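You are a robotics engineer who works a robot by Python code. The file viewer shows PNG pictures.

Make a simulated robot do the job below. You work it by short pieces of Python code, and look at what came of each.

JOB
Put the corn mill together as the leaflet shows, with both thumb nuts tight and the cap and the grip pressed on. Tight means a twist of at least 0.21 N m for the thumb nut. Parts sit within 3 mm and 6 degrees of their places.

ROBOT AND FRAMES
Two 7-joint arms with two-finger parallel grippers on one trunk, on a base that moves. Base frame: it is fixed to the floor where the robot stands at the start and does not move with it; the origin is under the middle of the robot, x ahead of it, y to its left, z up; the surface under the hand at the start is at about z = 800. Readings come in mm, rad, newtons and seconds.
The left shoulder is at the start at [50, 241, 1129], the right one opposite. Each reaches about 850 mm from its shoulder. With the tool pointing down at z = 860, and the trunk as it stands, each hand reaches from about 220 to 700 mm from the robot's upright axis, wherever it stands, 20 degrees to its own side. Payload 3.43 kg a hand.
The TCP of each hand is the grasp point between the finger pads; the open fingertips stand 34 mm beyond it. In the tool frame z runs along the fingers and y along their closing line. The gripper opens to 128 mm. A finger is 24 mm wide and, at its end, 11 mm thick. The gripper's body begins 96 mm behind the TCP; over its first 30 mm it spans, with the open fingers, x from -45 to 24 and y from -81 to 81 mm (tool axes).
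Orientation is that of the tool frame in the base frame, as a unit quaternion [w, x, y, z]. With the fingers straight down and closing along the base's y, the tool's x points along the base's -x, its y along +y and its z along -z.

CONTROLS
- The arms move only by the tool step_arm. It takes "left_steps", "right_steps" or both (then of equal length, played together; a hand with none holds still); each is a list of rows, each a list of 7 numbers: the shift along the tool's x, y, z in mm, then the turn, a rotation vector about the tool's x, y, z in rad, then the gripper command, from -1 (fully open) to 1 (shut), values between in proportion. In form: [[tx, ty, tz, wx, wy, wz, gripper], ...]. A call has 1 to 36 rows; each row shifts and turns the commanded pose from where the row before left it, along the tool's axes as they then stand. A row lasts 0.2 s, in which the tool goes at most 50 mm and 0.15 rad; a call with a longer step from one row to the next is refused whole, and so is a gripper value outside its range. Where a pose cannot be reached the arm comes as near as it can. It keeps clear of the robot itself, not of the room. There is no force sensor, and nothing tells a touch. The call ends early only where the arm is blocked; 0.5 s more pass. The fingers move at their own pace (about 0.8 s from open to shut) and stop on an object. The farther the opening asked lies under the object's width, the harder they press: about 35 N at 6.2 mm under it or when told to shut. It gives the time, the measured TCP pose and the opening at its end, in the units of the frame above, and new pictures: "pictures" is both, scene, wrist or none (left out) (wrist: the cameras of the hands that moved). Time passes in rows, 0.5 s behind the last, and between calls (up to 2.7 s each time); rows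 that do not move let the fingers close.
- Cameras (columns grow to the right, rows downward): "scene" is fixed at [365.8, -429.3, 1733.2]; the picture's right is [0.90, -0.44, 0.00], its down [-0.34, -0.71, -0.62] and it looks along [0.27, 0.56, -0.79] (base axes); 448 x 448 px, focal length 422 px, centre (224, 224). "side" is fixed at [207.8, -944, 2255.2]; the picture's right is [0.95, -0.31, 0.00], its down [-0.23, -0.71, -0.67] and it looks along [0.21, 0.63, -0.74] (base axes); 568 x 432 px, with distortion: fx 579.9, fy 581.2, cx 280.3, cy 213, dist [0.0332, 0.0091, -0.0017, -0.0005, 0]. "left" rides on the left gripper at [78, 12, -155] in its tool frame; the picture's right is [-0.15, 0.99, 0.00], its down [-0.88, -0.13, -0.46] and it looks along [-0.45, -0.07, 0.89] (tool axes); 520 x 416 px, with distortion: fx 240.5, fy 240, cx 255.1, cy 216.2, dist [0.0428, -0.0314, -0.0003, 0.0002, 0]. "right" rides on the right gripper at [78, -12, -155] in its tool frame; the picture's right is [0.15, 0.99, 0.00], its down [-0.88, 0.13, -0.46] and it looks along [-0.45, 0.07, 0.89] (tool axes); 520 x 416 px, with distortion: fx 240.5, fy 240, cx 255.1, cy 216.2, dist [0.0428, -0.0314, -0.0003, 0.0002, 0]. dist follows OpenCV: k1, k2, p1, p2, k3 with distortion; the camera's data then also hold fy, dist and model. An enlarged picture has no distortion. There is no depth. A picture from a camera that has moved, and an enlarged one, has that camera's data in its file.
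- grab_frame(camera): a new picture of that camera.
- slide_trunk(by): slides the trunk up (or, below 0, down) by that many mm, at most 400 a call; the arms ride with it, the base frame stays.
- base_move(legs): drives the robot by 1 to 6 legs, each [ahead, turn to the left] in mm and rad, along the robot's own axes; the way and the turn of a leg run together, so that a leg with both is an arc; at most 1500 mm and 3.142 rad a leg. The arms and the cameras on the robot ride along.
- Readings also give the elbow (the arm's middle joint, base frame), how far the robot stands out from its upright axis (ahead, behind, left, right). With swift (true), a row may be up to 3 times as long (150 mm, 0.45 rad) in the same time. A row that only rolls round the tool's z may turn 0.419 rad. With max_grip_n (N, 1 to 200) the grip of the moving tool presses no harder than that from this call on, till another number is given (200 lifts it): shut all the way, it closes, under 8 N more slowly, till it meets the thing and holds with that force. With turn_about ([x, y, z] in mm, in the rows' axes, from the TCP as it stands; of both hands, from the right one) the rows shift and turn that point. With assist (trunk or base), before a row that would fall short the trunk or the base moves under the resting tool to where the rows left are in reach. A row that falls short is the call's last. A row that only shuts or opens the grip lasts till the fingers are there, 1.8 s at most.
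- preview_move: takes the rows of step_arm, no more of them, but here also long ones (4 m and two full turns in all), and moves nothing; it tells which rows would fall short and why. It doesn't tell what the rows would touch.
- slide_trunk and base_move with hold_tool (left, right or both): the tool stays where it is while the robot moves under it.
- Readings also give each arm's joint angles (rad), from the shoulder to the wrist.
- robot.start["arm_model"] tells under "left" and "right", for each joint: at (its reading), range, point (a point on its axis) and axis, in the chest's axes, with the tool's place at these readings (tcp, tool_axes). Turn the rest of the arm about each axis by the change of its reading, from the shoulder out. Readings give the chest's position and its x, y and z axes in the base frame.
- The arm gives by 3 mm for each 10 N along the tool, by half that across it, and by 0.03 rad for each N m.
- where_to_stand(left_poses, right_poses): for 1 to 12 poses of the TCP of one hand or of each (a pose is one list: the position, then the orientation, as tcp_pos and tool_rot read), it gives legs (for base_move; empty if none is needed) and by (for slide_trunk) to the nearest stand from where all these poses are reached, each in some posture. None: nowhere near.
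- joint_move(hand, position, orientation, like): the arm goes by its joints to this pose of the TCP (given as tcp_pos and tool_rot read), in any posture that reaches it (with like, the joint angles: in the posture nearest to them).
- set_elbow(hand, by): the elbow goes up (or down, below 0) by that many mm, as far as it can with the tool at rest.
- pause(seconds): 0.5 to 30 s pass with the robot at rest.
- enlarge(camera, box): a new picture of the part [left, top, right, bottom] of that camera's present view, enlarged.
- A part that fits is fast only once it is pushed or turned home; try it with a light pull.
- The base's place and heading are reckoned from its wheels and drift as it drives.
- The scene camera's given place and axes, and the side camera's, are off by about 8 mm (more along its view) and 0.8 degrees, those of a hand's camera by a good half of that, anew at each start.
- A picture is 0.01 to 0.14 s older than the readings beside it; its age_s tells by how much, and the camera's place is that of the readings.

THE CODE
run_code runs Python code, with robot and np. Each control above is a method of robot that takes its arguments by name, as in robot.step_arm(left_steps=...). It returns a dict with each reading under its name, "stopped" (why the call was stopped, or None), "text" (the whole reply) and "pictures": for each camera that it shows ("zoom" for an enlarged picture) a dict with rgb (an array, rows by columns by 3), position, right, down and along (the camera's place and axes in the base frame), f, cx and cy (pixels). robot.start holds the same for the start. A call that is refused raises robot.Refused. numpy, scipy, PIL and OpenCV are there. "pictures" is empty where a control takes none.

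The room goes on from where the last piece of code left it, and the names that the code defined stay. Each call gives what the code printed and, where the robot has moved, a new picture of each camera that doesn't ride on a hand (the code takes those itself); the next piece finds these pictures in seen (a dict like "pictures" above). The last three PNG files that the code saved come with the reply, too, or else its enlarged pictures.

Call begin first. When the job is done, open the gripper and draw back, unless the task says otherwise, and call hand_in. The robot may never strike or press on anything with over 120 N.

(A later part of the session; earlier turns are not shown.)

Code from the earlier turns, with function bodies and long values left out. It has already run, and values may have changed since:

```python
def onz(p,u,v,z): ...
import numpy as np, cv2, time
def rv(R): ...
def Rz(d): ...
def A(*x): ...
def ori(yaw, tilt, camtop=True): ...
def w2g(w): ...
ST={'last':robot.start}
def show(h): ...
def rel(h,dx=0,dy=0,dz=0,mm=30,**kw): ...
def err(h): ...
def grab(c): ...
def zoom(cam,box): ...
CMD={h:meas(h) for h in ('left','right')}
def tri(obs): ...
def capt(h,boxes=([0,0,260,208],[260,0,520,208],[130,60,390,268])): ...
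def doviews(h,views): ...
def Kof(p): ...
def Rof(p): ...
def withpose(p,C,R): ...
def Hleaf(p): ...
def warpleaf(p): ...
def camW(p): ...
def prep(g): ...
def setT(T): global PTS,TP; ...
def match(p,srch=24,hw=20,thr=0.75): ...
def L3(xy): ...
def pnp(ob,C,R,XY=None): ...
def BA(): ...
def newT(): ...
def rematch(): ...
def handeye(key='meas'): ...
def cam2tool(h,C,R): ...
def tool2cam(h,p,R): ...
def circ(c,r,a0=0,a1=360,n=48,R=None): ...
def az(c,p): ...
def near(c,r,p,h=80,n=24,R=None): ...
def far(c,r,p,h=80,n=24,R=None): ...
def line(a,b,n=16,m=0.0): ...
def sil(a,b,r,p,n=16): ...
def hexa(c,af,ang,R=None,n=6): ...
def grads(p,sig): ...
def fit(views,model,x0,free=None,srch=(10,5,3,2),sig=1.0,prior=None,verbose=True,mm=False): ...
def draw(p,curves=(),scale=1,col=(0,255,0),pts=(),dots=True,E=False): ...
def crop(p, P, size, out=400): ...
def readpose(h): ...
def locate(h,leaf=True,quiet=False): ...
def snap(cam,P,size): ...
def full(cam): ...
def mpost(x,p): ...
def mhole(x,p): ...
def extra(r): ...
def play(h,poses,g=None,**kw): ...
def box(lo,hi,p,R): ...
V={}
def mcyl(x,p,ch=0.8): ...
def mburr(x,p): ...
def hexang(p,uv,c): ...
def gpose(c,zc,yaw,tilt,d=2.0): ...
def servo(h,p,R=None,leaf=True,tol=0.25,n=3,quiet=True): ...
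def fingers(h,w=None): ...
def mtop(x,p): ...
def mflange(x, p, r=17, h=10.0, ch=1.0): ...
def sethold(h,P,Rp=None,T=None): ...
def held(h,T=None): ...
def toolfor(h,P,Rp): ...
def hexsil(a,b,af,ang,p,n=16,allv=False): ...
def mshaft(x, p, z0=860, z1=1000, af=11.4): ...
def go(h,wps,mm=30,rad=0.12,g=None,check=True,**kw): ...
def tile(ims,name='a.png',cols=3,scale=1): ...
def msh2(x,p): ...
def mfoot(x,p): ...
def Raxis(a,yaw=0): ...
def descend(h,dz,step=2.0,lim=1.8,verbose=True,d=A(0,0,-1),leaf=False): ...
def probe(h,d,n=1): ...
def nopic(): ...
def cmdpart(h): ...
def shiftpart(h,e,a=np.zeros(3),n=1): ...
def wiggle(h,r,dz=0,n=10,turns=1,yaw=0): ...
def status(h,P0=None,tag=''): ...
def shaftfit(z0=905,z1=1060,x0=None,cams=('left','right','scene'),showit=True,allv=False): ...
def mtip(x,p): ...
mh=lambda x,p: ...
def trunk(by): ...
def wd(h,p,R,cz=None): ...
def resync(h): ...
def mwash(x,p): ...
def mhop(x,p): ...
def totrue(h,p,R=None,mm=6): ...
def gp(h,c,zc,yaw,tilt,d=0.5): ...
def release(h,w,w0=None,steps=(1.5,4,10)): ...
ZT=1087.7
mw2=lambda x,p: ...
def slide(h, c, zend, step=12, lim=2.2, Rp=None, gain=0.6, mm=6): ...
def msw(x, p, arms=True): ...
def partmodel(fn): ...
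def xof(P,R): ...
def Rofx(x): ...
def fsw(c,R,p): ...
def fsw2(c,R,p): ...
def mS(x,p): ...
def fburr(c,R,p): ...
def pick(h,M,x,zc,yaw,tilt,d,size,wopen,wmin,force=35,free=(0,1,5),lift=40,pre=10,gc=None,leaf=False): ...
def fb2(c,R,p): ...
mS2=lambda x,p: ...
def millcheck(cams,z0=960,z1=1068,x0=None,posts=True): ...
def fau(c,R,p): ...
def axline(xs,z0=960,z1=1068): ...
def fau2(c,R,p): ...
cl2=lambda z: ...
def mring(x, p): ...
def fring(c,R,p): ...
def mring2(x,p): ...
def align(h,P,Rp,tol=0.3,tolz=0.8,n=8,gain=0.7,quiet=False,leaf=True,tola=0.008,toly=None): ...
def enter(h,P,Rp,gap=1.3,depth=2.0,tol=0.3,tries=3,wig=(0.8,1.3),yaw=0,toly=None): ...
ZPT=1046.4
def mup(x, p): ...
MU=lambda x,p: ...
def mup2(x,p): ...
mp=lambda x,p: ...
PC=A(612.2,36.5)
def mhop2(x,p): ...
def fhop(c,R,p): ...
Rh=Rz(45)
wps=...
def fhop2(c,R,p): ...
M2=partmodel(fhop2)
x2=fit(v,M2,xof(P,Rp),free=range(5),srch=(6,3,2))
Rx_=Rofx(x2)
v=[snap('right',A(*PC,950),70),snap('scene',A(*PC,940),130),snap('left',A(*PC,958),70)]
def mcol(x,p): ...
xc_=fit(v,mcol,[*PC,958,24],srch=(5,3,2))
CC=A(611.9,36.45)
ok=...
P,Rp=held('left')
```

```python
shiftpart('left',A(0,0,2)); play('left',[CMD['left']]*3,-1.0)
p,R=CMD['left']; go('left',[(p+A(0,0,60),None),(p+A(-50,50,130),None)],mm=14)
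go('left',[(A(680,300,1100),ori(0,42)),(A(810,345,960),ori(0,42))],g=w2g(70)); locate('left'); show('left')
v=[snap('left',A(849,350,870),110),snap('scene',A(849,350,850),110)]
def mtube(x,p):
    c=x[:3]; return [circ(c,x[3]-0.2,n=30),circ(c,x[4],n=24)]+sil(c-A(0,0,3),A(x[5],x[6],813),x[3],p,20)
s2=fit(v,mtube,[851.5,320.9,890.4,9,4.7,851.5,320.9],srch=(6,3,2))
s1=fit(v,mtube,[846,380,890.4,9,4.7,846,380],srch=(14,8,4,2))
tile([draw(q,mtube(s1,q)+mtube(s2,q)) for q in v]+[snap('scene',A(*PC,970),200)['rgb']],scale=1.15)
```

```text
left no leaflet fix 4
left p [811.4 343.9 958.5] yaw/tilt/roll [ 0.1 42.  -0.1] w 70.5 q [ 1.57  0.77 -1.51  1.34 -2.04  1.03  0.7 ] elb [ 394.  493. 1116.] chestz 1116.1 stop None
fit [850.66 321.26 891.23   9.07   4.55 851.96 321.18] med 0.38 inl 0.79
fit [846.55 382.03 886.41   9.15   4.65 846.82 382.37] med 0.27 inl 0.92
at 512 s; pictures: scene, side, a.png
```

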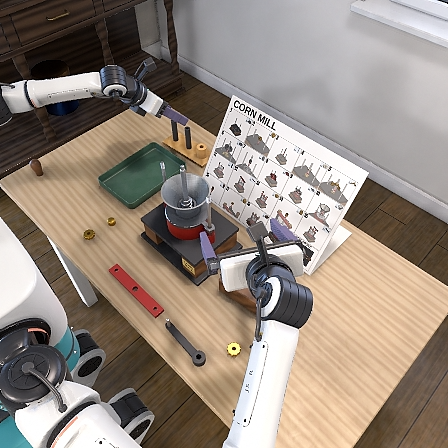

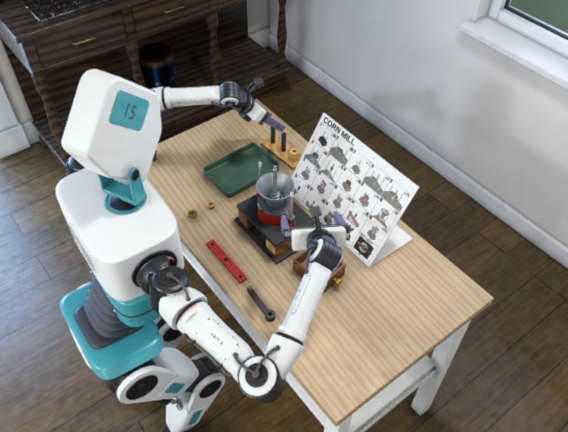

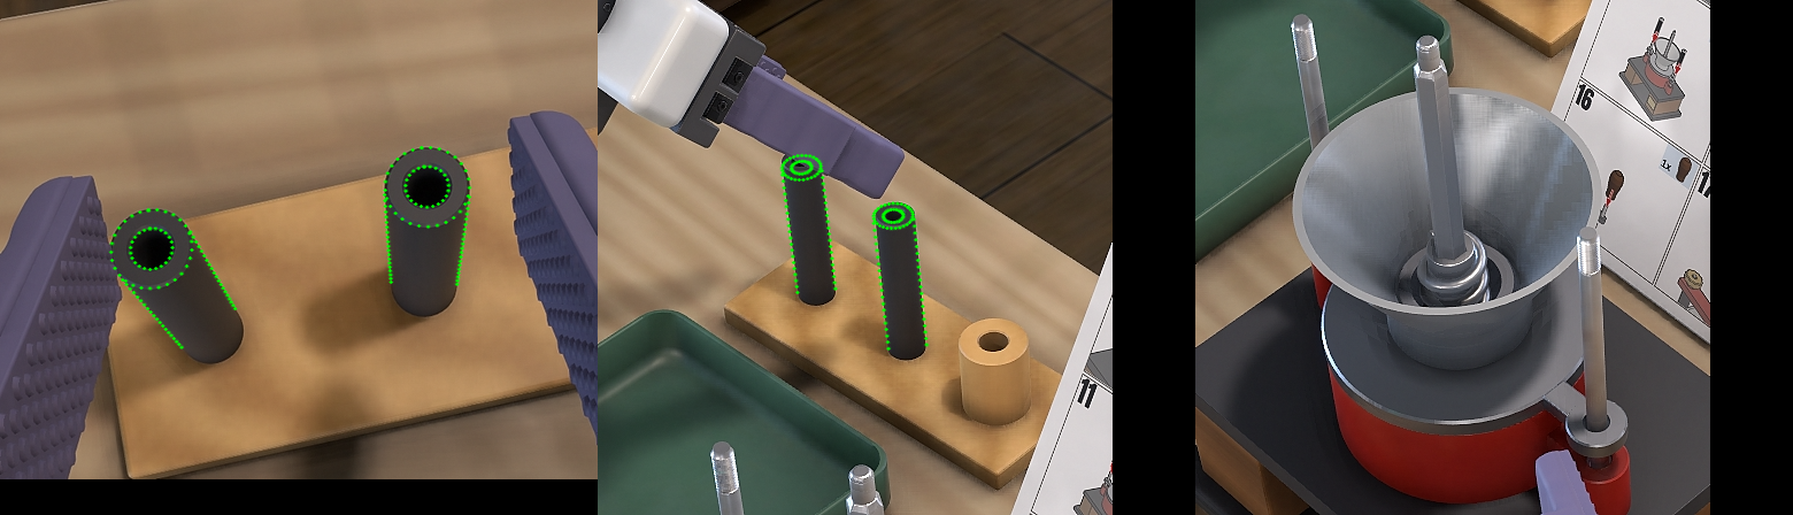

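```python
def mtube(x,p):
    c=x[:3]; b=A(x[5],x[6],x[7]); return [circ(c,x[3]-0.2,n=30),circ(c,x[4],n=24),near(b,x[3],p,60,16)]+sil(c-A(0,0,3),b+A(0,0,3),x[3],p,20)
s2=fit(v,mtube,[*s2,810],srch=(5,3,2))
c=onz(v[0],152/1.15,248/1.15,890.5)
s1=fit(v,mtube,[*c,9,4.6,*c[:2],810],srch=(4,3,2))
tile([crop(v[1],s[:3],40,400)['rgb'] for s in (s1,s2)]+[draw(crop(v[1],s[:3]-A(0,0,40),100,400),mtube(s,v[1])) for s in (s1,s2)],cols=4)
```

```text
fit [850.68 321.25 891.18   9.07   4.55 851.62 321.23 812.7 ] med 0.35 inl 0.79
fit [845.06 381.13 891.06   9.03   4.55 844.97 381.27 812.67] med 0.44 inl 0.71
at 512 s; pictures: a.png
```

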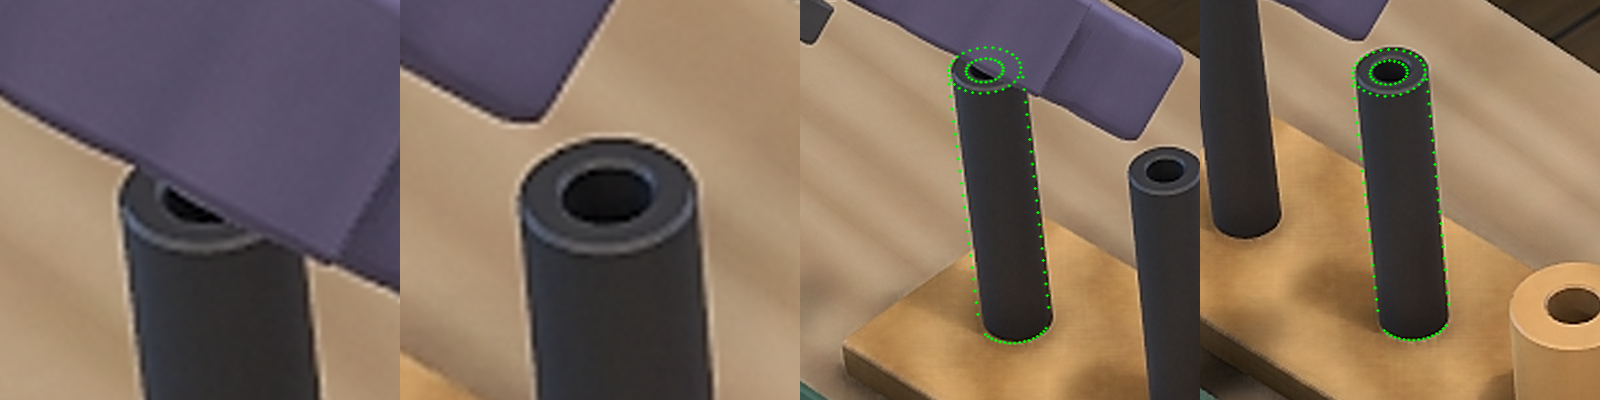

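```python
def ftube(c,R,p):
    z=R[:,2]; return [circ(c,8.87,n=30,R=R),circ(c,4.55,n=24,R=R)]
MT=partmodel(ftube)
def getspacer(s,post,yaw):
    p,R=gp('left',s,879,0,42,0.5); go('left',[(p+A(0,0,45),R)],g=w2g(38))
    pick('left',MT,A(*s[:3],0,0,0),879,0,42,0.5,50,38,13,pre=20,force=35,free=(0,1),lift=35)
    rel('left',dz=50,mm=12)
    Rt=Rz(yaw)
    go('left',[toolfor('left',A(700,300,1100),Rz(yaw/2)),toolfor('left',A(640,200,1195),Rt),toolfor('left',A(*post,1195),Rt)],mm=25)
    go('left',[toolfor('left',A(*post,ZPT+78.5+10),Rt)],mm=12); show('left')
    locate('right',quiet=True); locate('left'); P,Rp=held('left')
    v=[snap('left',P-A(0,0,10),60),snap('right',P-A(0,0,50),110),snap('scene',P-A(0,0,50),110)]
    def f2(c,R,p):
        z=R[:,2]
        if p is v[0]: return ftube(c,R,p)+sil(c-z*25,c-z*76,9.03,p,20)
        return sil(c-z*30,c-z*76,9.03,p,20)+[near(c-z*78.2,9.0,p,60,16,R)]
    M2=partmodel(f2); x2=fit(v,M2,xof(P,Rp),free=range(5),srch=(8,5,3,2)); print(xof(P,Rp))
    tile(ST['ims'][1:2]+[draw(q,M2(x2,q)+[circ([*post,ZPT],2.95,n=16)]) for q in v],cols=4,scale=0.9)
    return x2
PR=A(614.6,-41.4); PL=A(609.8,114.45)
x2=getspacer(s2,PR,-5)
```

```text
fit [850.77 321.23 891.18   0.     0.     0.  ] med 0.29 inl 0.98
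at grasp [-0.56 -0.11  0.4 ]
fit [850.95 321.06 891.18   0.     0.     0.  ] med 0.43 inl 0.96
width 17.1
fit [850.63 321.14 891.18   0.     0.     0.  ] med 0.31 inl 0.89
fit [850.73 320.74 925.87   0.02   0.03   0.03] med 0.30 inl 0.91
slip [-0.01 -0.01  0.    0.    0.    0.  ] hold [-2.96 -0.76 26.25] w 17.1
left p [ 599.6  -41.1 1156. ] yaw/tilt/roll [-4.9 42.3  0.2] w 17.1 q [ 2.06 -0.02 -1.42  1.47 -1.83  1.64  1.4 ] elb [ 425.  268. 1271.] chestz 1121.5 stop None
left leaf n 156 med 0.06 true-read [ 0.52 -1.4   0.24] [-0.03  0.08 -0.06]
fit [ 615.7   -43.21 1135.31   -0.61    0.64   -5.04] med 0.35 inl 0.86
[ 615.85  -43.23 1134.93   -0.33    0.07   -5.04]
at 528 s; pictures: scene, side, a.png
```

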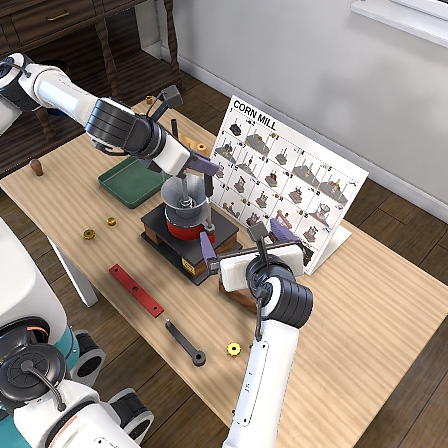

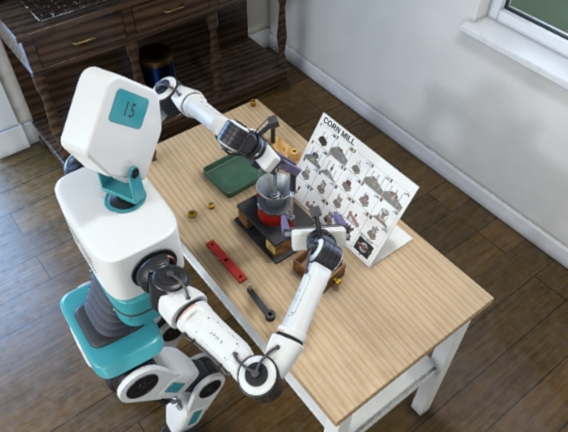

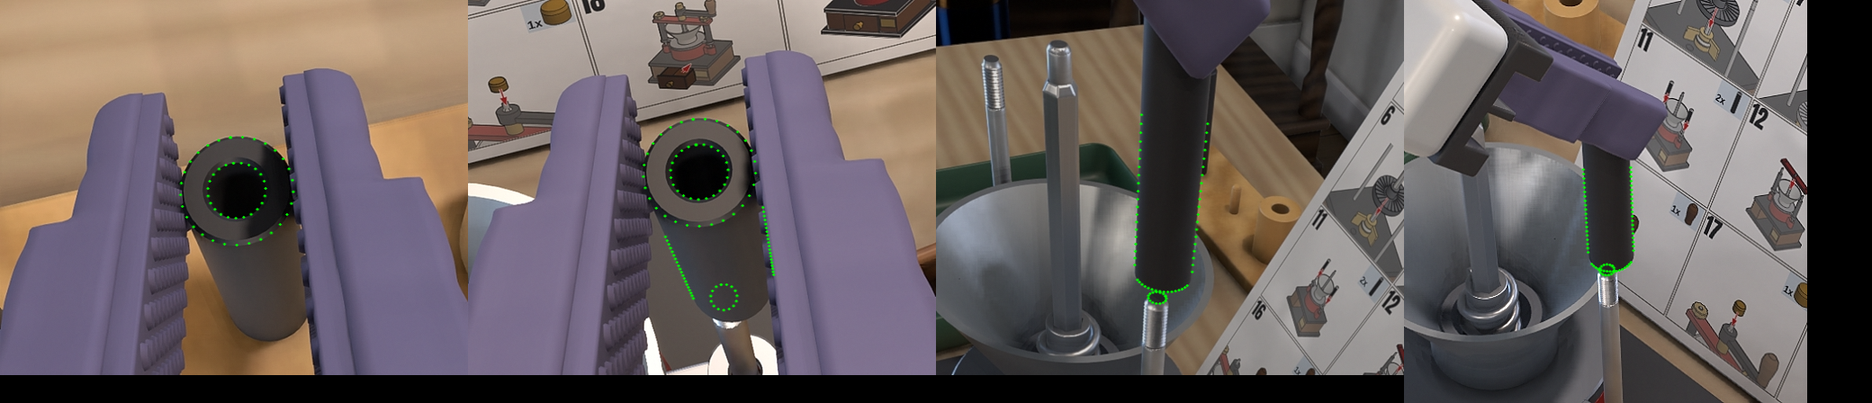

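```python
def putspacer(x2,post,yaw,zend):
    Rx_=Rofx(x2); sethold('left',x2[:3]-Rx_[:,2]*78.5,Rx_); Rt=Rz(yaw)
    ok=enter('left',A(*post,ZPT),Rt,depth=2.5,tol=0.35,tries=2); print(ok)
    if ok: ok=slide('left',post,ZPT-10,step=3,Rp=Rt,lim=1.8)
    if ok: ok=slide('left',post,zend+4,step=18,Rp=Rt,mm=7)
    if ok: ok=slide('left',post,zend,step=1.5,Rp=Rt,lim=1.6)
    P,Rp=held('left'); locate('right',quiet=True); show('left')
    tile([snap('left',P+A(0,0,70),90)['rgb'],snap('right',P+A(0,0,40),110)['rgb']]); return ok
ok=putspacer(x2,PR,-5,942)
```

```text
align [[-0.2, 2.6, -9.1, 0.0], [-1.0, -0.1, 0.2, 0.0], [-0.3, 0.1, 0.1, 0.0], [-0.1, -0.5, -0.2, -0.5], [-0.0, -0.4, -0.2, 0.0], [0.3, 0.3, 0.2, 0.3], [-0.8, 0.8, 0.5, 0.3], [0.2, 0.8, -0.6, -0.2], [0.8, -1.5, 0.5, -0.2]] [-0.07 -0.28 -0.16]
down part [-0.11  0.6  -2.36] true-cmd [ 2.3 -2.4 -0.4] rot [-0.   0.2  0.4] w 17.1
True
slide True [[-0.0, 0.5, 1041.6, 0.5], [-0.2, -0.7, 1038.3, 0.2], [0.6, 0.2, 1035.7, -0.5]]
slide True [[-0.3, 0.3, 1018.4, 0.7], [-0.1, -0.7, 1001.2, 1.5], [-0.2, 0.6, 983.0, 1.3], [0.1, 0.5, 965.4, 1.7], [0.1, -0.6, 946.6, 0.9]]
slide True [[-0.0, -0.6, 945.3, 0.2], [0.1, -0.7, 943.7, 0.1], [-0.3, 0.0, 941.9, -0.2]]
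left p [ 598.4  -39.4 1040.7] yaw/tilt/roll [-5.  42.5 -0.5] w 17.1 q [ 1.91  0.   -1.59  1.66 -1.98  1.54  1.6 ] elb [ 447.  272. 1224.] chestz 1121.7 stop None
at 543 s; pictures: scene, side, a.png
```

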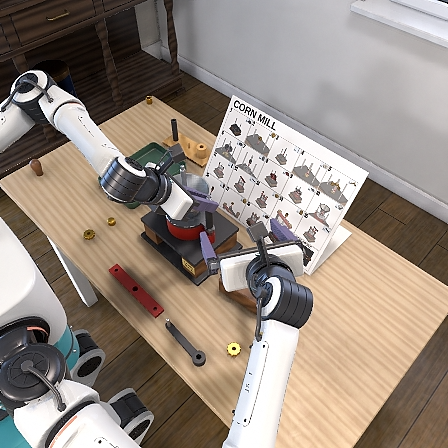

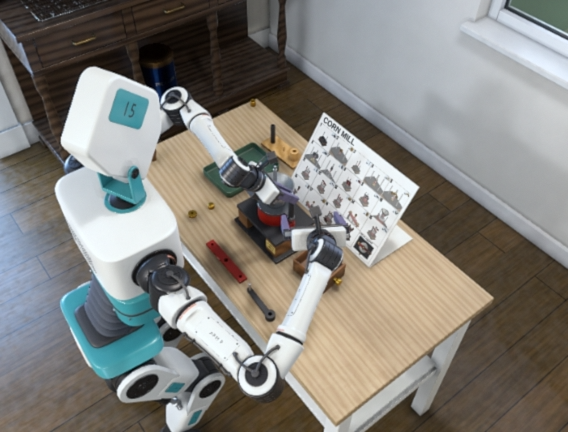

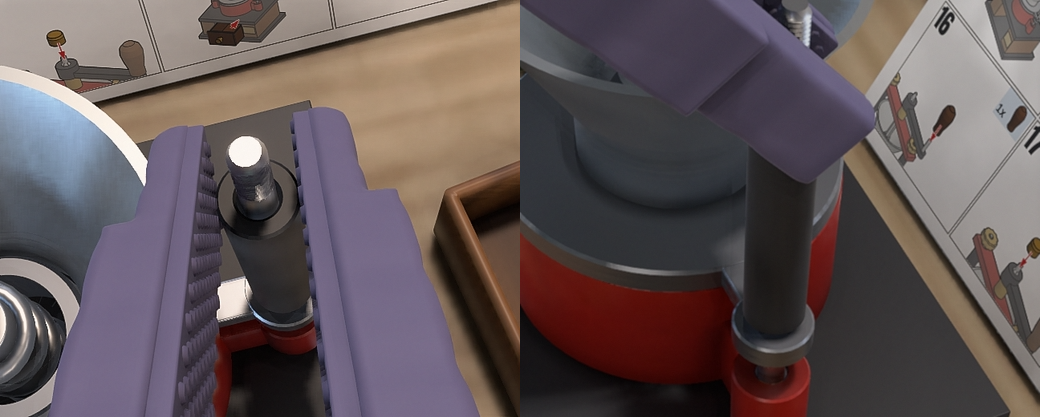

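```python
release('left',30,steps=(3,))
p,R=CMD['left']; go('left',[(p+A(0,0,55),None),(p+A(-30,0,120),None)],mm=14)
go('left',[(A(590,150,1170),None),(A(700,330,1080),ori(0,42))])
x2=getspacer(s1,PL,-55)
```

```text
fit [845.96 380.71 891.06   0.     0.     0.  ] med 0.25 inl 0.98
at grasp [-0.29  0.77  0.79]
fit [844.79 380.94 891.06   0.     0.     0.  ] med 0.29 inl 0.98
width 17.0
fit [845.05 380.53 891.06   0.     0.     0.  ] med 0.31 inl 0.93
fit [845.12 381.79 925.9    0.06   0.02   0.07] med 0.30 inl 0.93
slip [-0.    0.01  0.    0.    0.    0.  ] hold [-3.78 -0.7  25.06] w 17.0
left p [ 603.8  124.5 1156.4] yaw/tilt/roll [-55.2  42.    0.1] w 17.0 q [ 1.87  0.75 -1.26  1.77 -1.35  1.29  0.17] elb [ 384.  490. 1198.] chestz 1120.7 stop None
left leaf n 207 med 0.05 true-read [-0.82 -0.76  0.15] [-0.03 -0.1   0.05]
fit [ 611.2   112.51 1135.13    0.06   -0.27  -54.98] med 0.40 inl 0.88
[ 611.16  112.6  1135.47   -0.14   -0.09  -54.98]
at 568 s; pictures: scene, side, a.png
```

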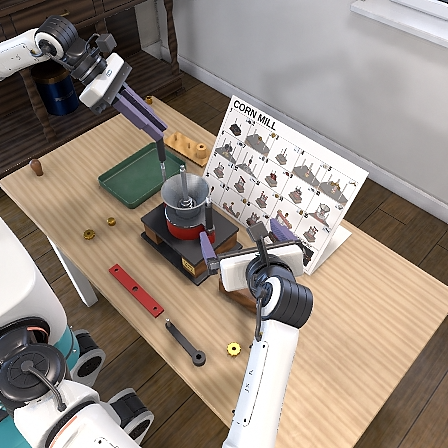

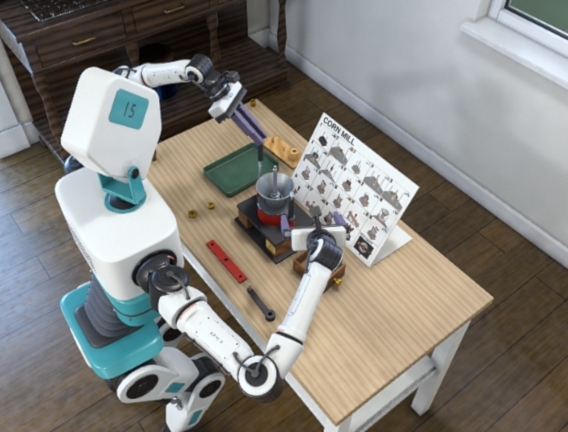

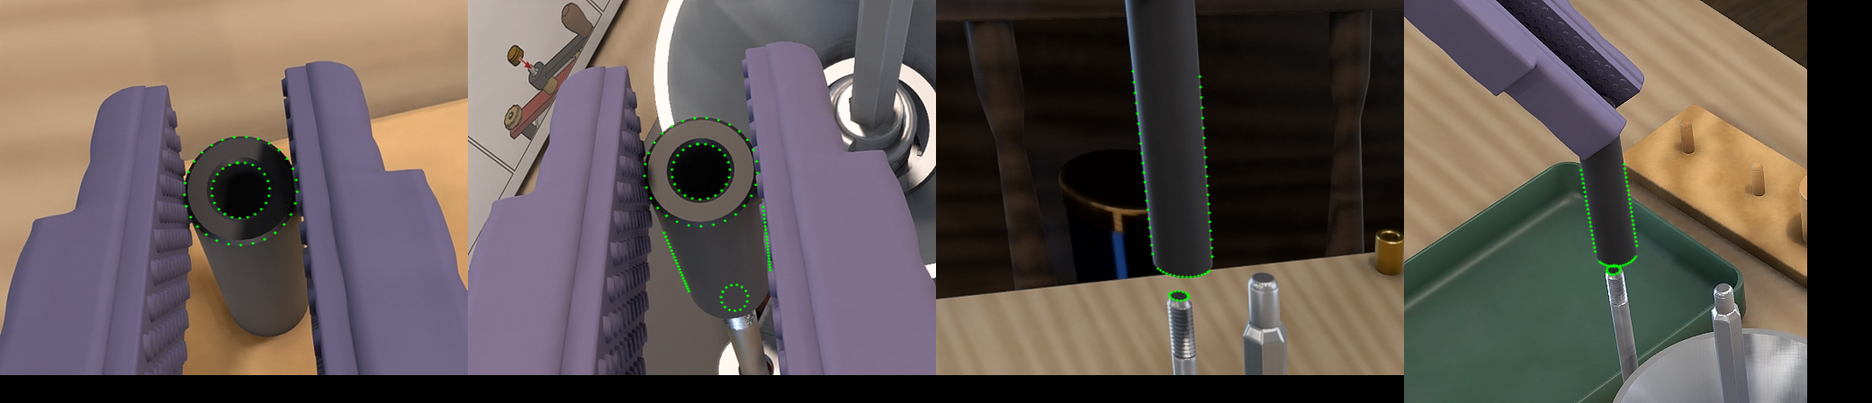

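```python
ok=putspacer(x2,PL,-55,938.5)
```

```text
align [[-1.8, 1.9, -8.9, -0.0], [0.3, -0.1, 0.5, 0.0]] [-0.07  0.26  0.01]
down part [-0.36  0.38 -2.67] true-cmd [ 1.1 -1.7 -0.1] rot [-0.  -0.2 -0. ] w 17.0
True
slide True [[0.1, 0.2, 1040.0, -0.7], [0.1, -0.8, 1037.9, 0.2], [0.1, -0.8, 1036.8, 0.6]]
slide True [[-0.4, 0.1, 1017.6, -1.2], [0.3, 0.8, 1000.3, -0.5], [0.2, 0.4, 981.6, -1.2], [-0.1, 0.5, 964.0, -0.8], [-0.3, 0.3, 945.7, -1.1], [-0.0, -0.3, 942.1, -1.5]]
slide True [[-0.6, 0.2, 940.9, 0.4], [-0.2, -0.3, 938.7, -0.4]]
left p [ 602.   126.7 1038.3] yaw/tilt/roll [-55.   42.2   0.4] w 17.0 q [ 1.66  0.86 -1.37  1.97 -1.55  1.07  0.21] elb [ 372.  510. 1144.] chestz 1122.1 stop None
at 579 s; pictures: scene, side, a.png
```

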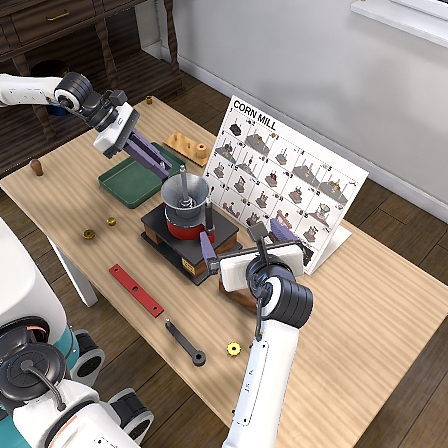

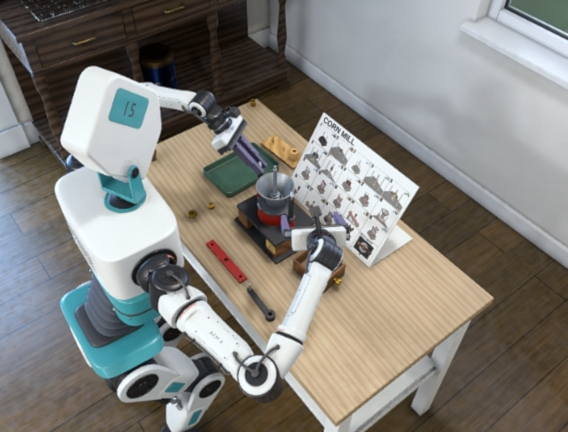

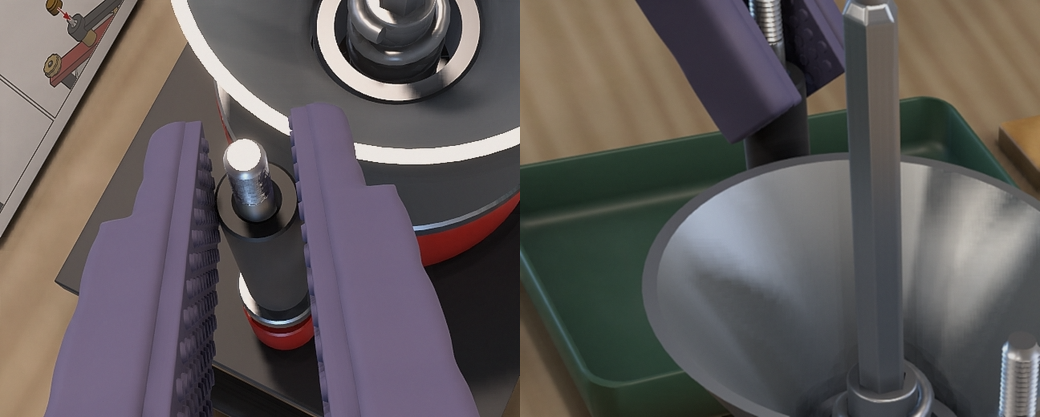

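```python
release('left',28,steps=(3,))
p,R=CMD['left']; go('left',[(p+A(0,0,50),None),(A(560,190,1130),ori(-45,50))],mm=14,g=w2g(28)); play('left',[CMD['left']],-1.0)
locate('left'); locate('right',quiet=True)
vs=[snap(k,A(*PC,1040),150) for k in ('left','right','scene')]
ims=[q['rgb'] for q in vs]
go('left',[(A(470,140,1080),ori(-85,30)),(A(420,20,930),ori(-88,27))],g=w2g(80)); locate('left',leaf=False); show('left')
V['bar']=[snap('left',A(415,10,805),200),snap('scene',A(415,10,805),200),snap('side',A(415,10,805),200)]
tile(ims+[q['rgb'] for q in V['bar']])
```

```text
left leaf n 192 med 0.04 true-read [-0.77  0.24 -0.39] [-0.07  0.03 -0.04]
left p [421.6  18.1 929. ] yaw/tilt/roll [-87.8  27.4  -0.1] w 80.5 q [ 1.59  0.51 -1.51  2.2  -1.6   1.15  0.18] elb [ 433.  429. 1124.] chestz 1116.8 stop None
at 589 s; pictures: scene, side, a.png
```

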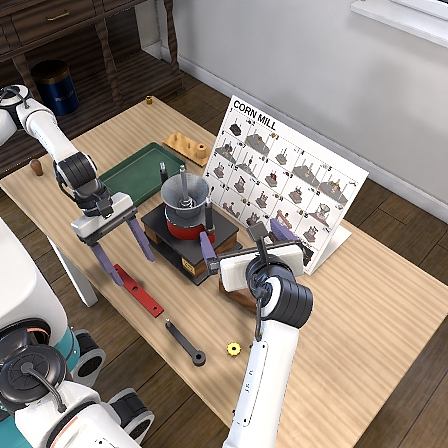

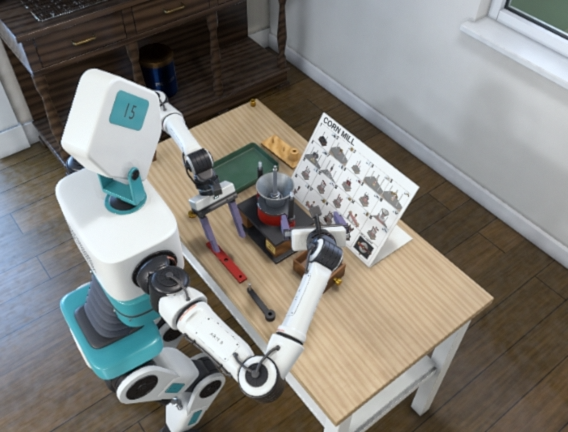

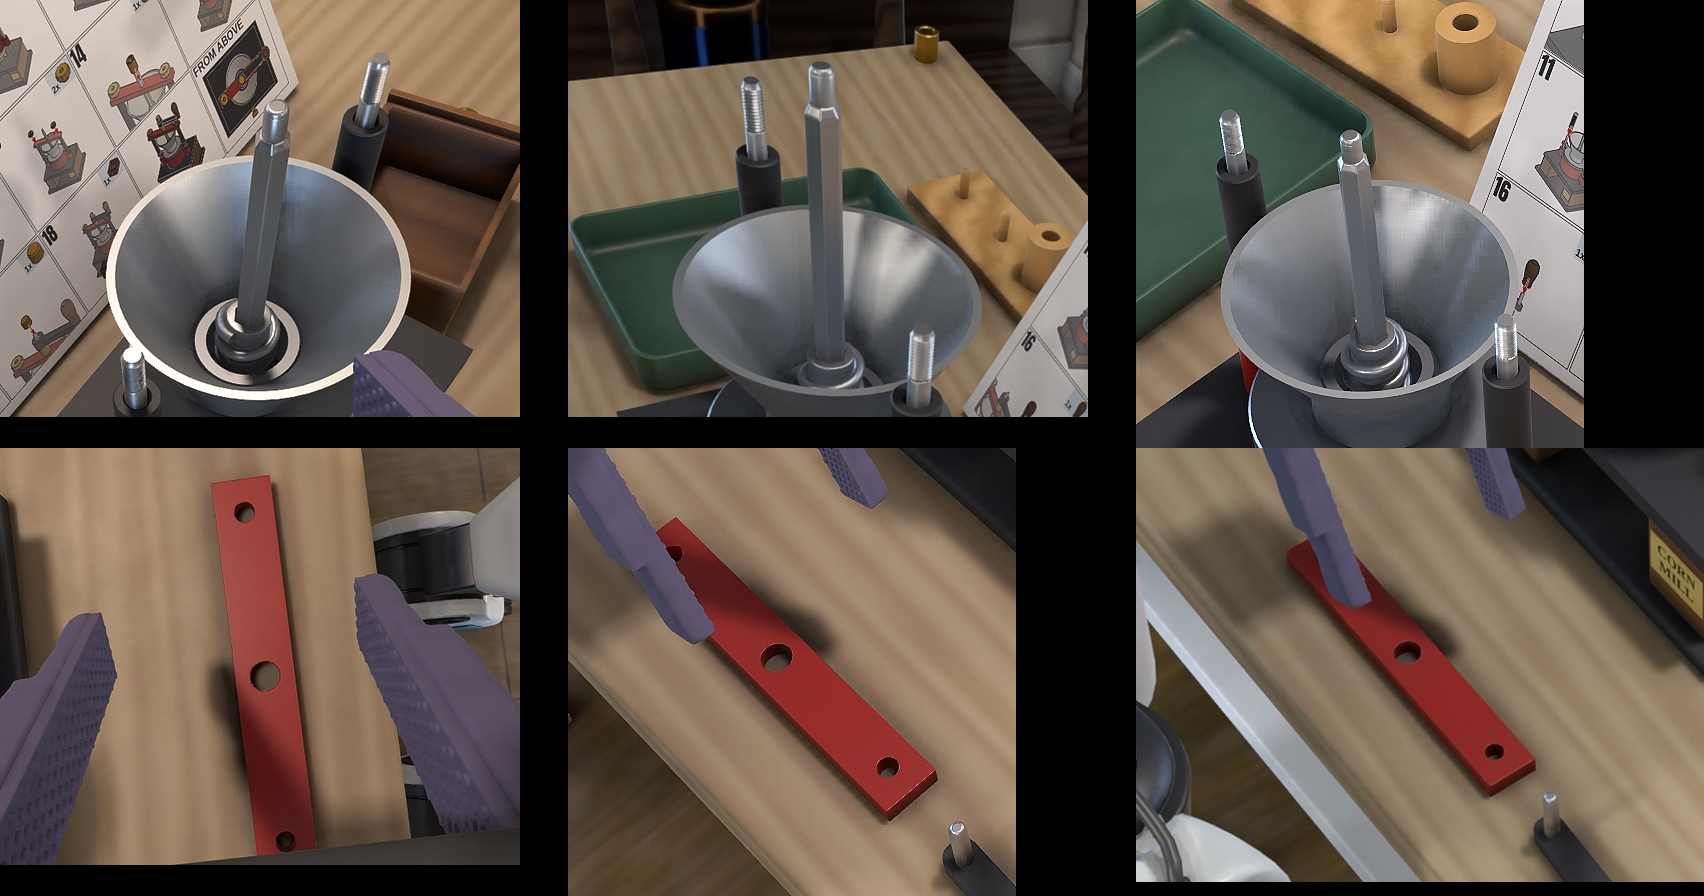

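```python
t_=tri([(vs[0],277,106),(vs[1],821-568,67),(vs[2],1351-1136,136)]); print('tip',t_)
xt=fit(vs,mtip,[*t_[0],2.8],free=range(3),srch=(3,2))
mp2=lambda x,p:[circ(x[:3],2.95,n=20)]+sil(x[:3]-A(0,0,21),x[:3]-A(0,0,27),4.0,p,8)
a=fit(vs,mp2,[*PL,ZPT],srch=(3,2)); b=fit(vs,mp2,[*PR,ZPT],srch=(3,2))
ms=lambda x,p:[far(x[:3],8.9,p,100),near(x[:3],8.7,p,60)]
sa=fit(vs,ms,[*PL,1016.5],srch=(4,3,2)); sb=fit(vs,ms,[*PR,1016.5],srch=(4,3,2))
v=V['bar']; c=tri([(v[0],265,228),(v[1],776-568,209)]); e=tri([(v[0],244.5,64),(v[1],888-568,319)]); print(c,e)
def mbar(x,p):
    c=x[:3]; R=Rofx(x); hw,hl,r0,r1=x[6:10]
    return [circ(c,r0,n=24,R=R)]+[circ(c+R@A(s*77.9,0,0),r1,n=20,R=R) for s in(1,-1)]+[line(c+R@A(-85,s*hw,0),c+R@A(85,s*hw,0),30) for s in(1,-1)]+[line(c+R@A(s*hl,-10,0),c+R@A(s*hl,10,0),6) for s in(1,-1)]
d=e[0]-c[0]
xbar=fit(v,mbar,[*c[0],0,0,np.degrees(np.arctan2(d[1],d[0])),13,92,6.8,4.6],free=[0,1,2,5,6,7,8,9],srch=(5,3,2))
tile([draw(q,mtip(xt,q)+mp2(a,q)+mp2(b,q)+ms(sa,q)+ms(sb,q)) for q in vs[:2]]+[draw(q,mbar(xbar,q)) for q in v[:2]],cols=4,scale=0.9)
```

```text
tip (array([ 611.5 ,   37.13, 1086.64]), array([0.1 , 0.24, 0.3 ]))
fit [ 611.46   37.67 1087.03    2.8 ] med 0.51 inl 0.80
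fit [ 609.82  114.59 1046.31] med 0.33 inl 0.93
fit [ 614.58  -41.28 1046.22] med 0.18 inl 0.92
fit [ 609.72  114.28 1017.28] med 0.26 inl 0.80
fit [ 614.18  -40.76 1017.3 ] med 0.27 inl 0.85
(array([413.32,  19.22, 811.29]), array([0.56, 0.56])) (array([415.93, -58.45, 810.52]), array([0.44, 0.44]))
fit [413.72  21.41 807.7    0.     0.   -88.25  13.94  94.1    7.01   4.64] med 0.39 inl 0.87
at 589 s; pictures: a.png
```

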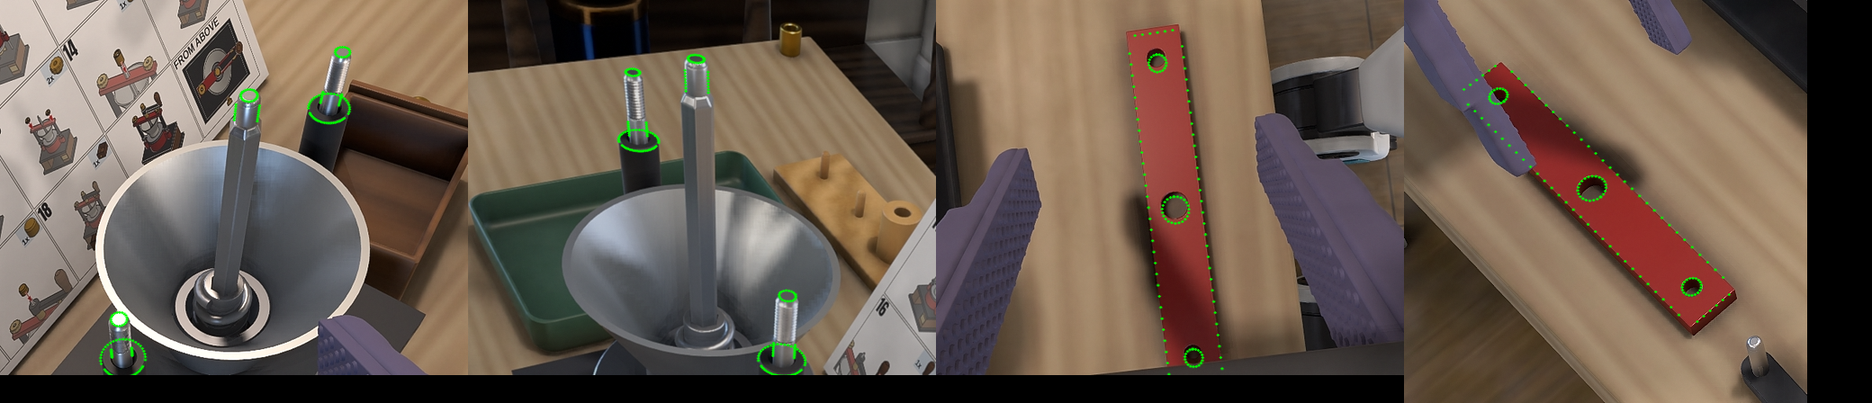

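```python
def fbar(c,R,p): return [circ(c,7.0,n=24,R=R),circ(c+R@A(77.9,0,0),4.64,n=20,R=R)]+[line(c+R@A(-50,s*13.9,0),c+R@A(85,s*13.9,0),30) for s in(1,-1)]+[line(c+R@A(94,-10,0),c+R@A(94,10,0),6)]
MBar=partmodel(fbar)
xb0=fit(v[:1],lambda x,p:mbar(x,p)[:5],[413.4,19.5,810,0,0,-88.2,13.9,94,7,4.64],free=[0,1,2,5,6],srch=(4,3,2))
x2=pick('left',MBar,xb0[:6],801.8,xb0[5],27,4,200,52,22,pre=16,force=35); show('left')
```

```text
fit [414.02  18.97 810.2    0.     0.   -88.17  13.85  94.     7.     4.64] med 0.29 inl 0.97
fit [413.11  18.44 810.2    0.     0.   -88.21] med 0.25 inl 0.96
at grasp [ 1.56 -0.42 -0.28]
fit [413.87  18.84 810.2    0.     0.   -88.26] med 0.20 inl 0.95
width 27.9
fit [414.08  18.61 810.2    0.     0.   -88.31] med 0.39 inl 0.91
fit [414.23  19.23 850.04   0.06   0.07 -88.32] med 0.30 inl 0.98
slip [ 0.08 -0.07  0.    0.    0.    0.04] hold [-4.99 -0.66 27.76] w 27.9
left p [413.6  28.4 877.4] yaw/tilt/roll [-88.4  26.9   0.3] w 27.9 q [ 1.5   0.54 -1.62  2.23 -1.75  1.08  0.18] elb [ 433.  434. 1100.] chestz 1119.1 stop None
at 595 s; pictures: scene, side, a.png
```

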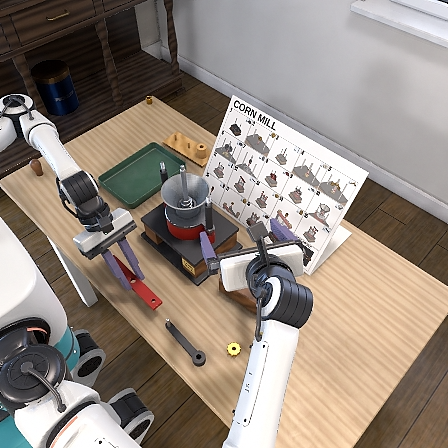

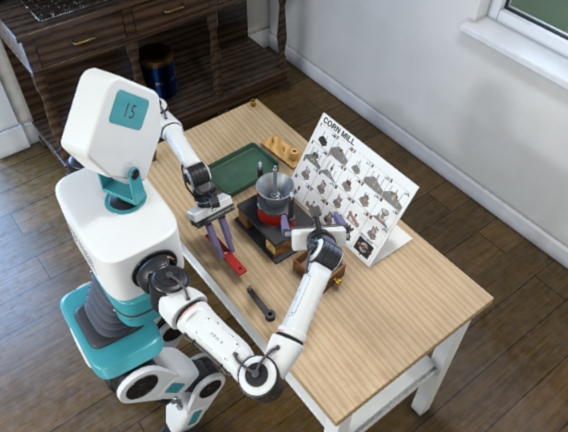

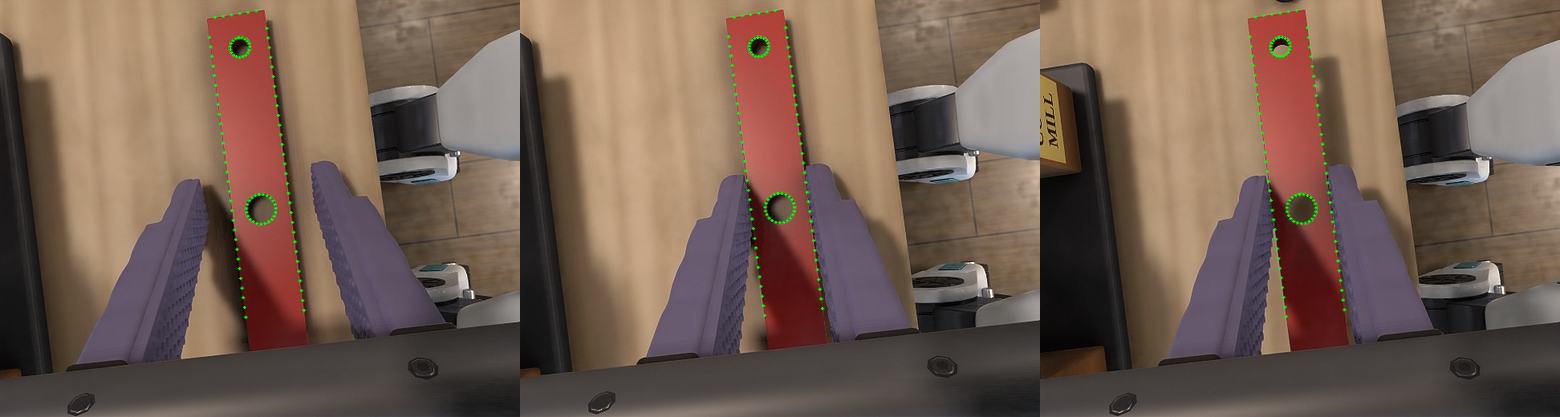

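```python
PL=A(609.8,114.55); PR=A(614.6,-41.3); PC=(PL+PR)/2; MY=np.degrees(np.arctan2(*(PL-PR)[::-1]))-90; Rbr=Rz(MY-90)
go('left',[toolfor('left',A(450,50,1000),Rbr),toolfor('left',A(480,50,1130),Rbr),toolfor('left',A(*PC,1130),Rbr),toolfor('left',A(*PC,1108),Rbr)],mm=25); show('left')
locate('right'); locate('left'); P,Rp=held('left')
v=[snap('left',P+A(0,-35,0),120),snap('right',P+A(0,-40,0),90),snap('scene',P,150)]
def fb2(c,R,p):
    if p is v[0]: return fbar(c,R,p)
    o=[circ(c+R@A(77.9,0,0),4.64,n=20,R=R),line(c+R@A(20,13.9,0),c+R@A(90,13.9,0),20),line(c+R@A(20,-14,-10),c+R@A(90,-14,-10),20),line(c+R@A(94,-11,-10),c+R@A(94,11,-10),10)]
    if p is v[2]: o+=[line(c+R@A(-90,-14,-10),c+R@A(-30,-14,-10),20),circ(c+R@A(-77.9,0,0),4.64,n=20,R=R)]
    return o
M2=partmodel(fb2); x2=fit(v,M2,xof(P,Rp),srch=(6,3,2),prior=[.01,.01,.01,1,3,.01]); print(xof(P,Rp))
tile([draw(q,M2(x2,q)) for q in v],scale=1.1)
```

```text
left p [ 613.3   44.7 1135.6] yaw/tilt/roll [-88.   27.3   0.1] w 27.9 q [ 1.87  0.3  -1.28  1.19 -1.18  1.61 -0.5 ] elb [ 439.  364. 1211.] chestz 1116.8 stop None
right leaf n 197 med 0.07 true-read [0.87 0.27 0.08] [-0.04 -0.05 -0.  ]
left leaf n 103 med 0.06 true-read [-0.31  0.89 -1.09] [-0.   -0.02  0.05]
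fit [ 613.51   36.24 1108.93   -0.35    2.5   -87.95] med 0.42 inl 0.77
[ 613.42   36.64 1107.6    -0.4    -0.16  -87.93]
at 600 s; pictures: scene, side, a.png
```

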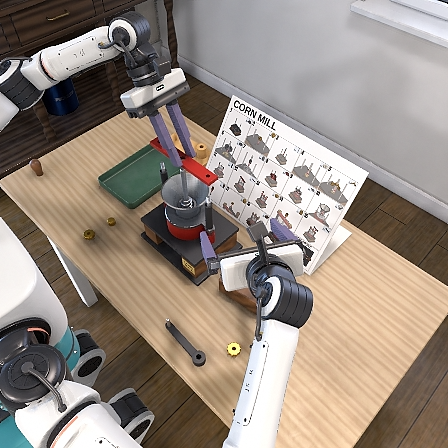

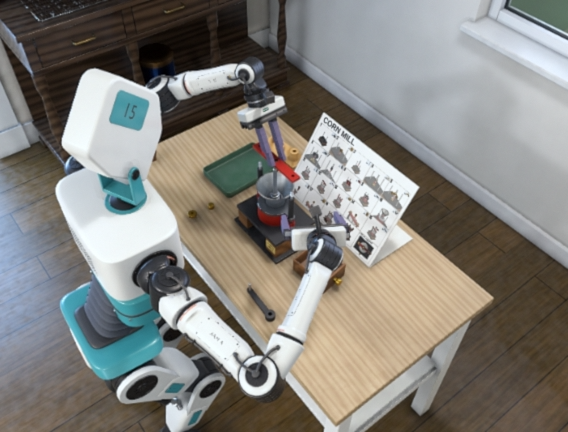

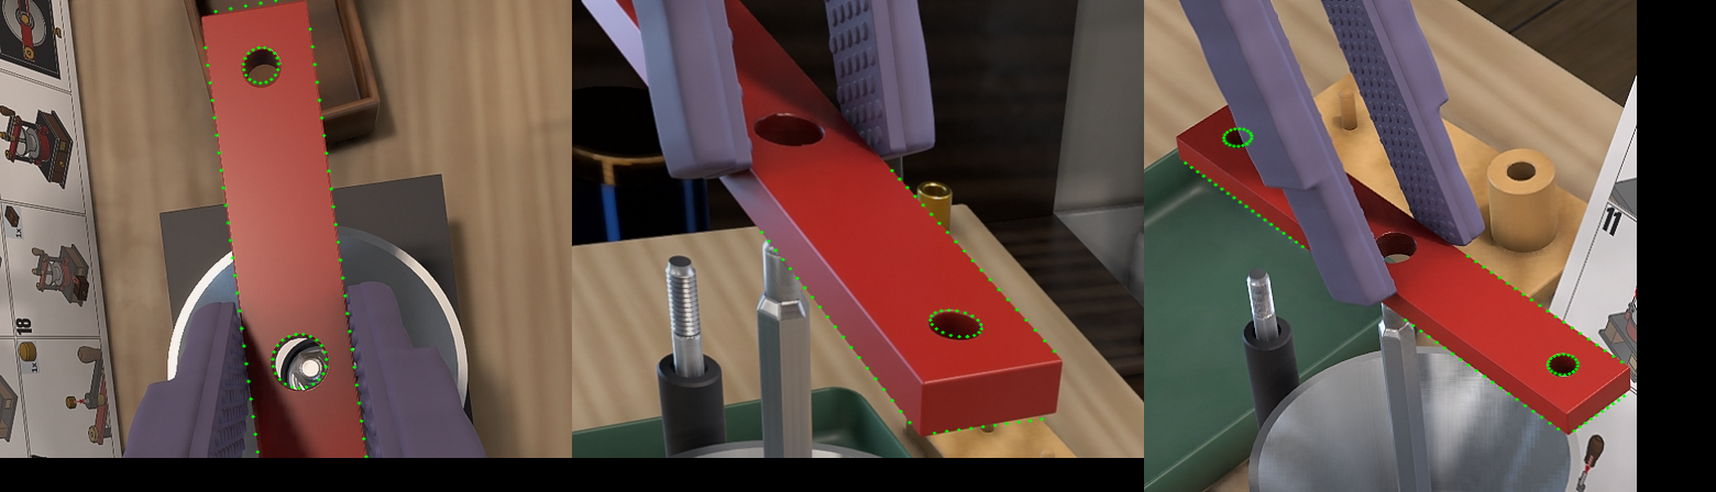

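```python
def M3(x,p):
    c=x[:3]; R=Rofx(x); th,hl=x[6:8]
    if p is v[0]: return fbar(c,R,p)[:4]
    o=[circ(c+R@A(77.9,0,0),4.64,n=20,R=R),line(c+R@A(20,13.9,0),c+R@A(90,13.9,0),20),line(c+R@A(20,-14,-th),c+R@A(90,-14,-th),20),line(c+R@A(hl,-11,-th),c+R@A(hl,11,-th),10),line(c+R@A(hl,-11,-0.3),c+R@A(hl,11,-0.3),10)]
    if p is v[2]: o+=[line(c+R@A(-90,-14,-th),c+R@A(-30,-14,-th),20),circ(c+R@A(-77.9,0,0),4.64,n=20,R=R)]
    return o
x0=np.r_[x2,9,94]; x0[4]=-0.1
x3=fit(v,M3,x0,srch=(6,3,2),prior=[.01,.01,.01,1,1,.01,.01,.01]); tile([draw(q,M3(x3,q)) for q in v],scale=1.1)
```

```text
fit [ 613.39   36.2  1108.57   -0.2     0.42  -87.89    9.4    93.62] med 0.30 inl 0.91
at 600 s; pictures: a.png
```

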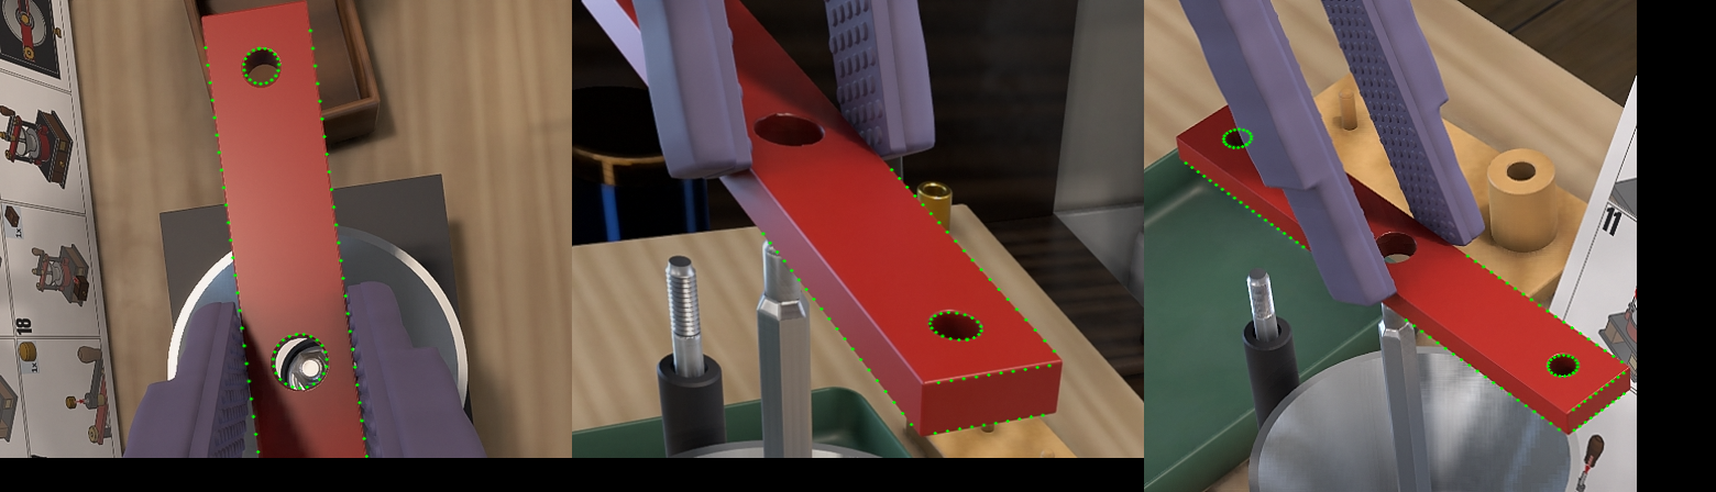

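```python
x3[4]=0.1; Rx_=Rofx(x3); sethold('left',x3[:3]-Rx_[:,2]*9.7,Rx_)
ST_=A(611.6,37.3)
align('left',A(*ST_,ZT+2.5),Rbr,tol=0.6)
ok=slide('left',ST_,1078,step=6,Rp=Rbr,lim=1.8)
ok=ok and slide('left',ST_,1064,step=3,Rp=Rbr,lim=1.8)
ok=ok and slide('left',PC,1051,step=7,Rp=Rbr,lim=1.8)
ok=ok and enter('left',A(*PC,ZPT),Rbr,depth=2.5,tol=0.35,tries=2,toly=0.003,yaw=0.3); print(ok)
ok=ok and slide('left',PC,1036,step=2.5,Rp=Rbr,lim=1.8)
P,Rp=held('left'); locate('right',quiet=True); show('left')
tile([snap('left',P+A(0,-35,10),120)['rgb'],snap('right',P+A(0,-30,10),100)['rgb'],snap('scene',P,150)['rgb']])
```

```text
align [[-1.8, 1.1, -8.7, -0.3], [-1.2, 0.5, -1.2, 0.2], [0.0, -0.9, 0.2, -0.1], [0.2, -0.7, 0.8, -0.3], [0.0, 0.1, 1.2, 0.3], [0.6, 0.3, -0.3, 0.2], [0.9, 0.3, -0.3, -0.4], [-0.1, -0.6, -0.3, 0.1]] [0.12 0.21 0.06]
slide True [[0.3, -1.5, 1085.2, 0.7], [-0.1, -0.6, 1078.5, 0.0]]
slide True [[-0.7, 0.6, 1076.2, 0.7], [0.8, 0.9, 1072.8, 0.3], [1.1, 0.2, 1070.6, 1.1], [0.5, 0.0, 1067.2, 0.7], [0.5, 0.3, 1062.5, -1.0]]
slide True [[-0.6, -0.2, 1057.1, 1.6], [-0.3, -0.6, 1051.0, 1.6]]
align [[0.3, 0.6, -3.3, -0.0], [-0.2, -0.3, -0.8, -0.0], [-0.3, -0.1, 0.2, -0.1]] [ 0.11 -0.13 -0.05]
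down part [-0.36 -0.19 -3.6 ] true-cmd [ 1.6 -0.6 -0.6] rot [-0.4  0.1  0.2] w 27.9
True
slide True [[0.1, 0.0, 1040.7, 0.4], [0.1, -0.0, 1039.3, 1.5], [-0.1, 0.5, 1035.8, 0.5]]
left p [ 613.2   44.3 1071.2] yaw/tilt/roll [-88.1  27.1   0.2] w 27.9 q [ 1.78  0.36 -1.34  1.33 -1.22  1.49 -0.49] elb [ 446.  383. 1180.] chestz 1117.1 stop None
at 614 s; pictures: scene, side, a.png
```

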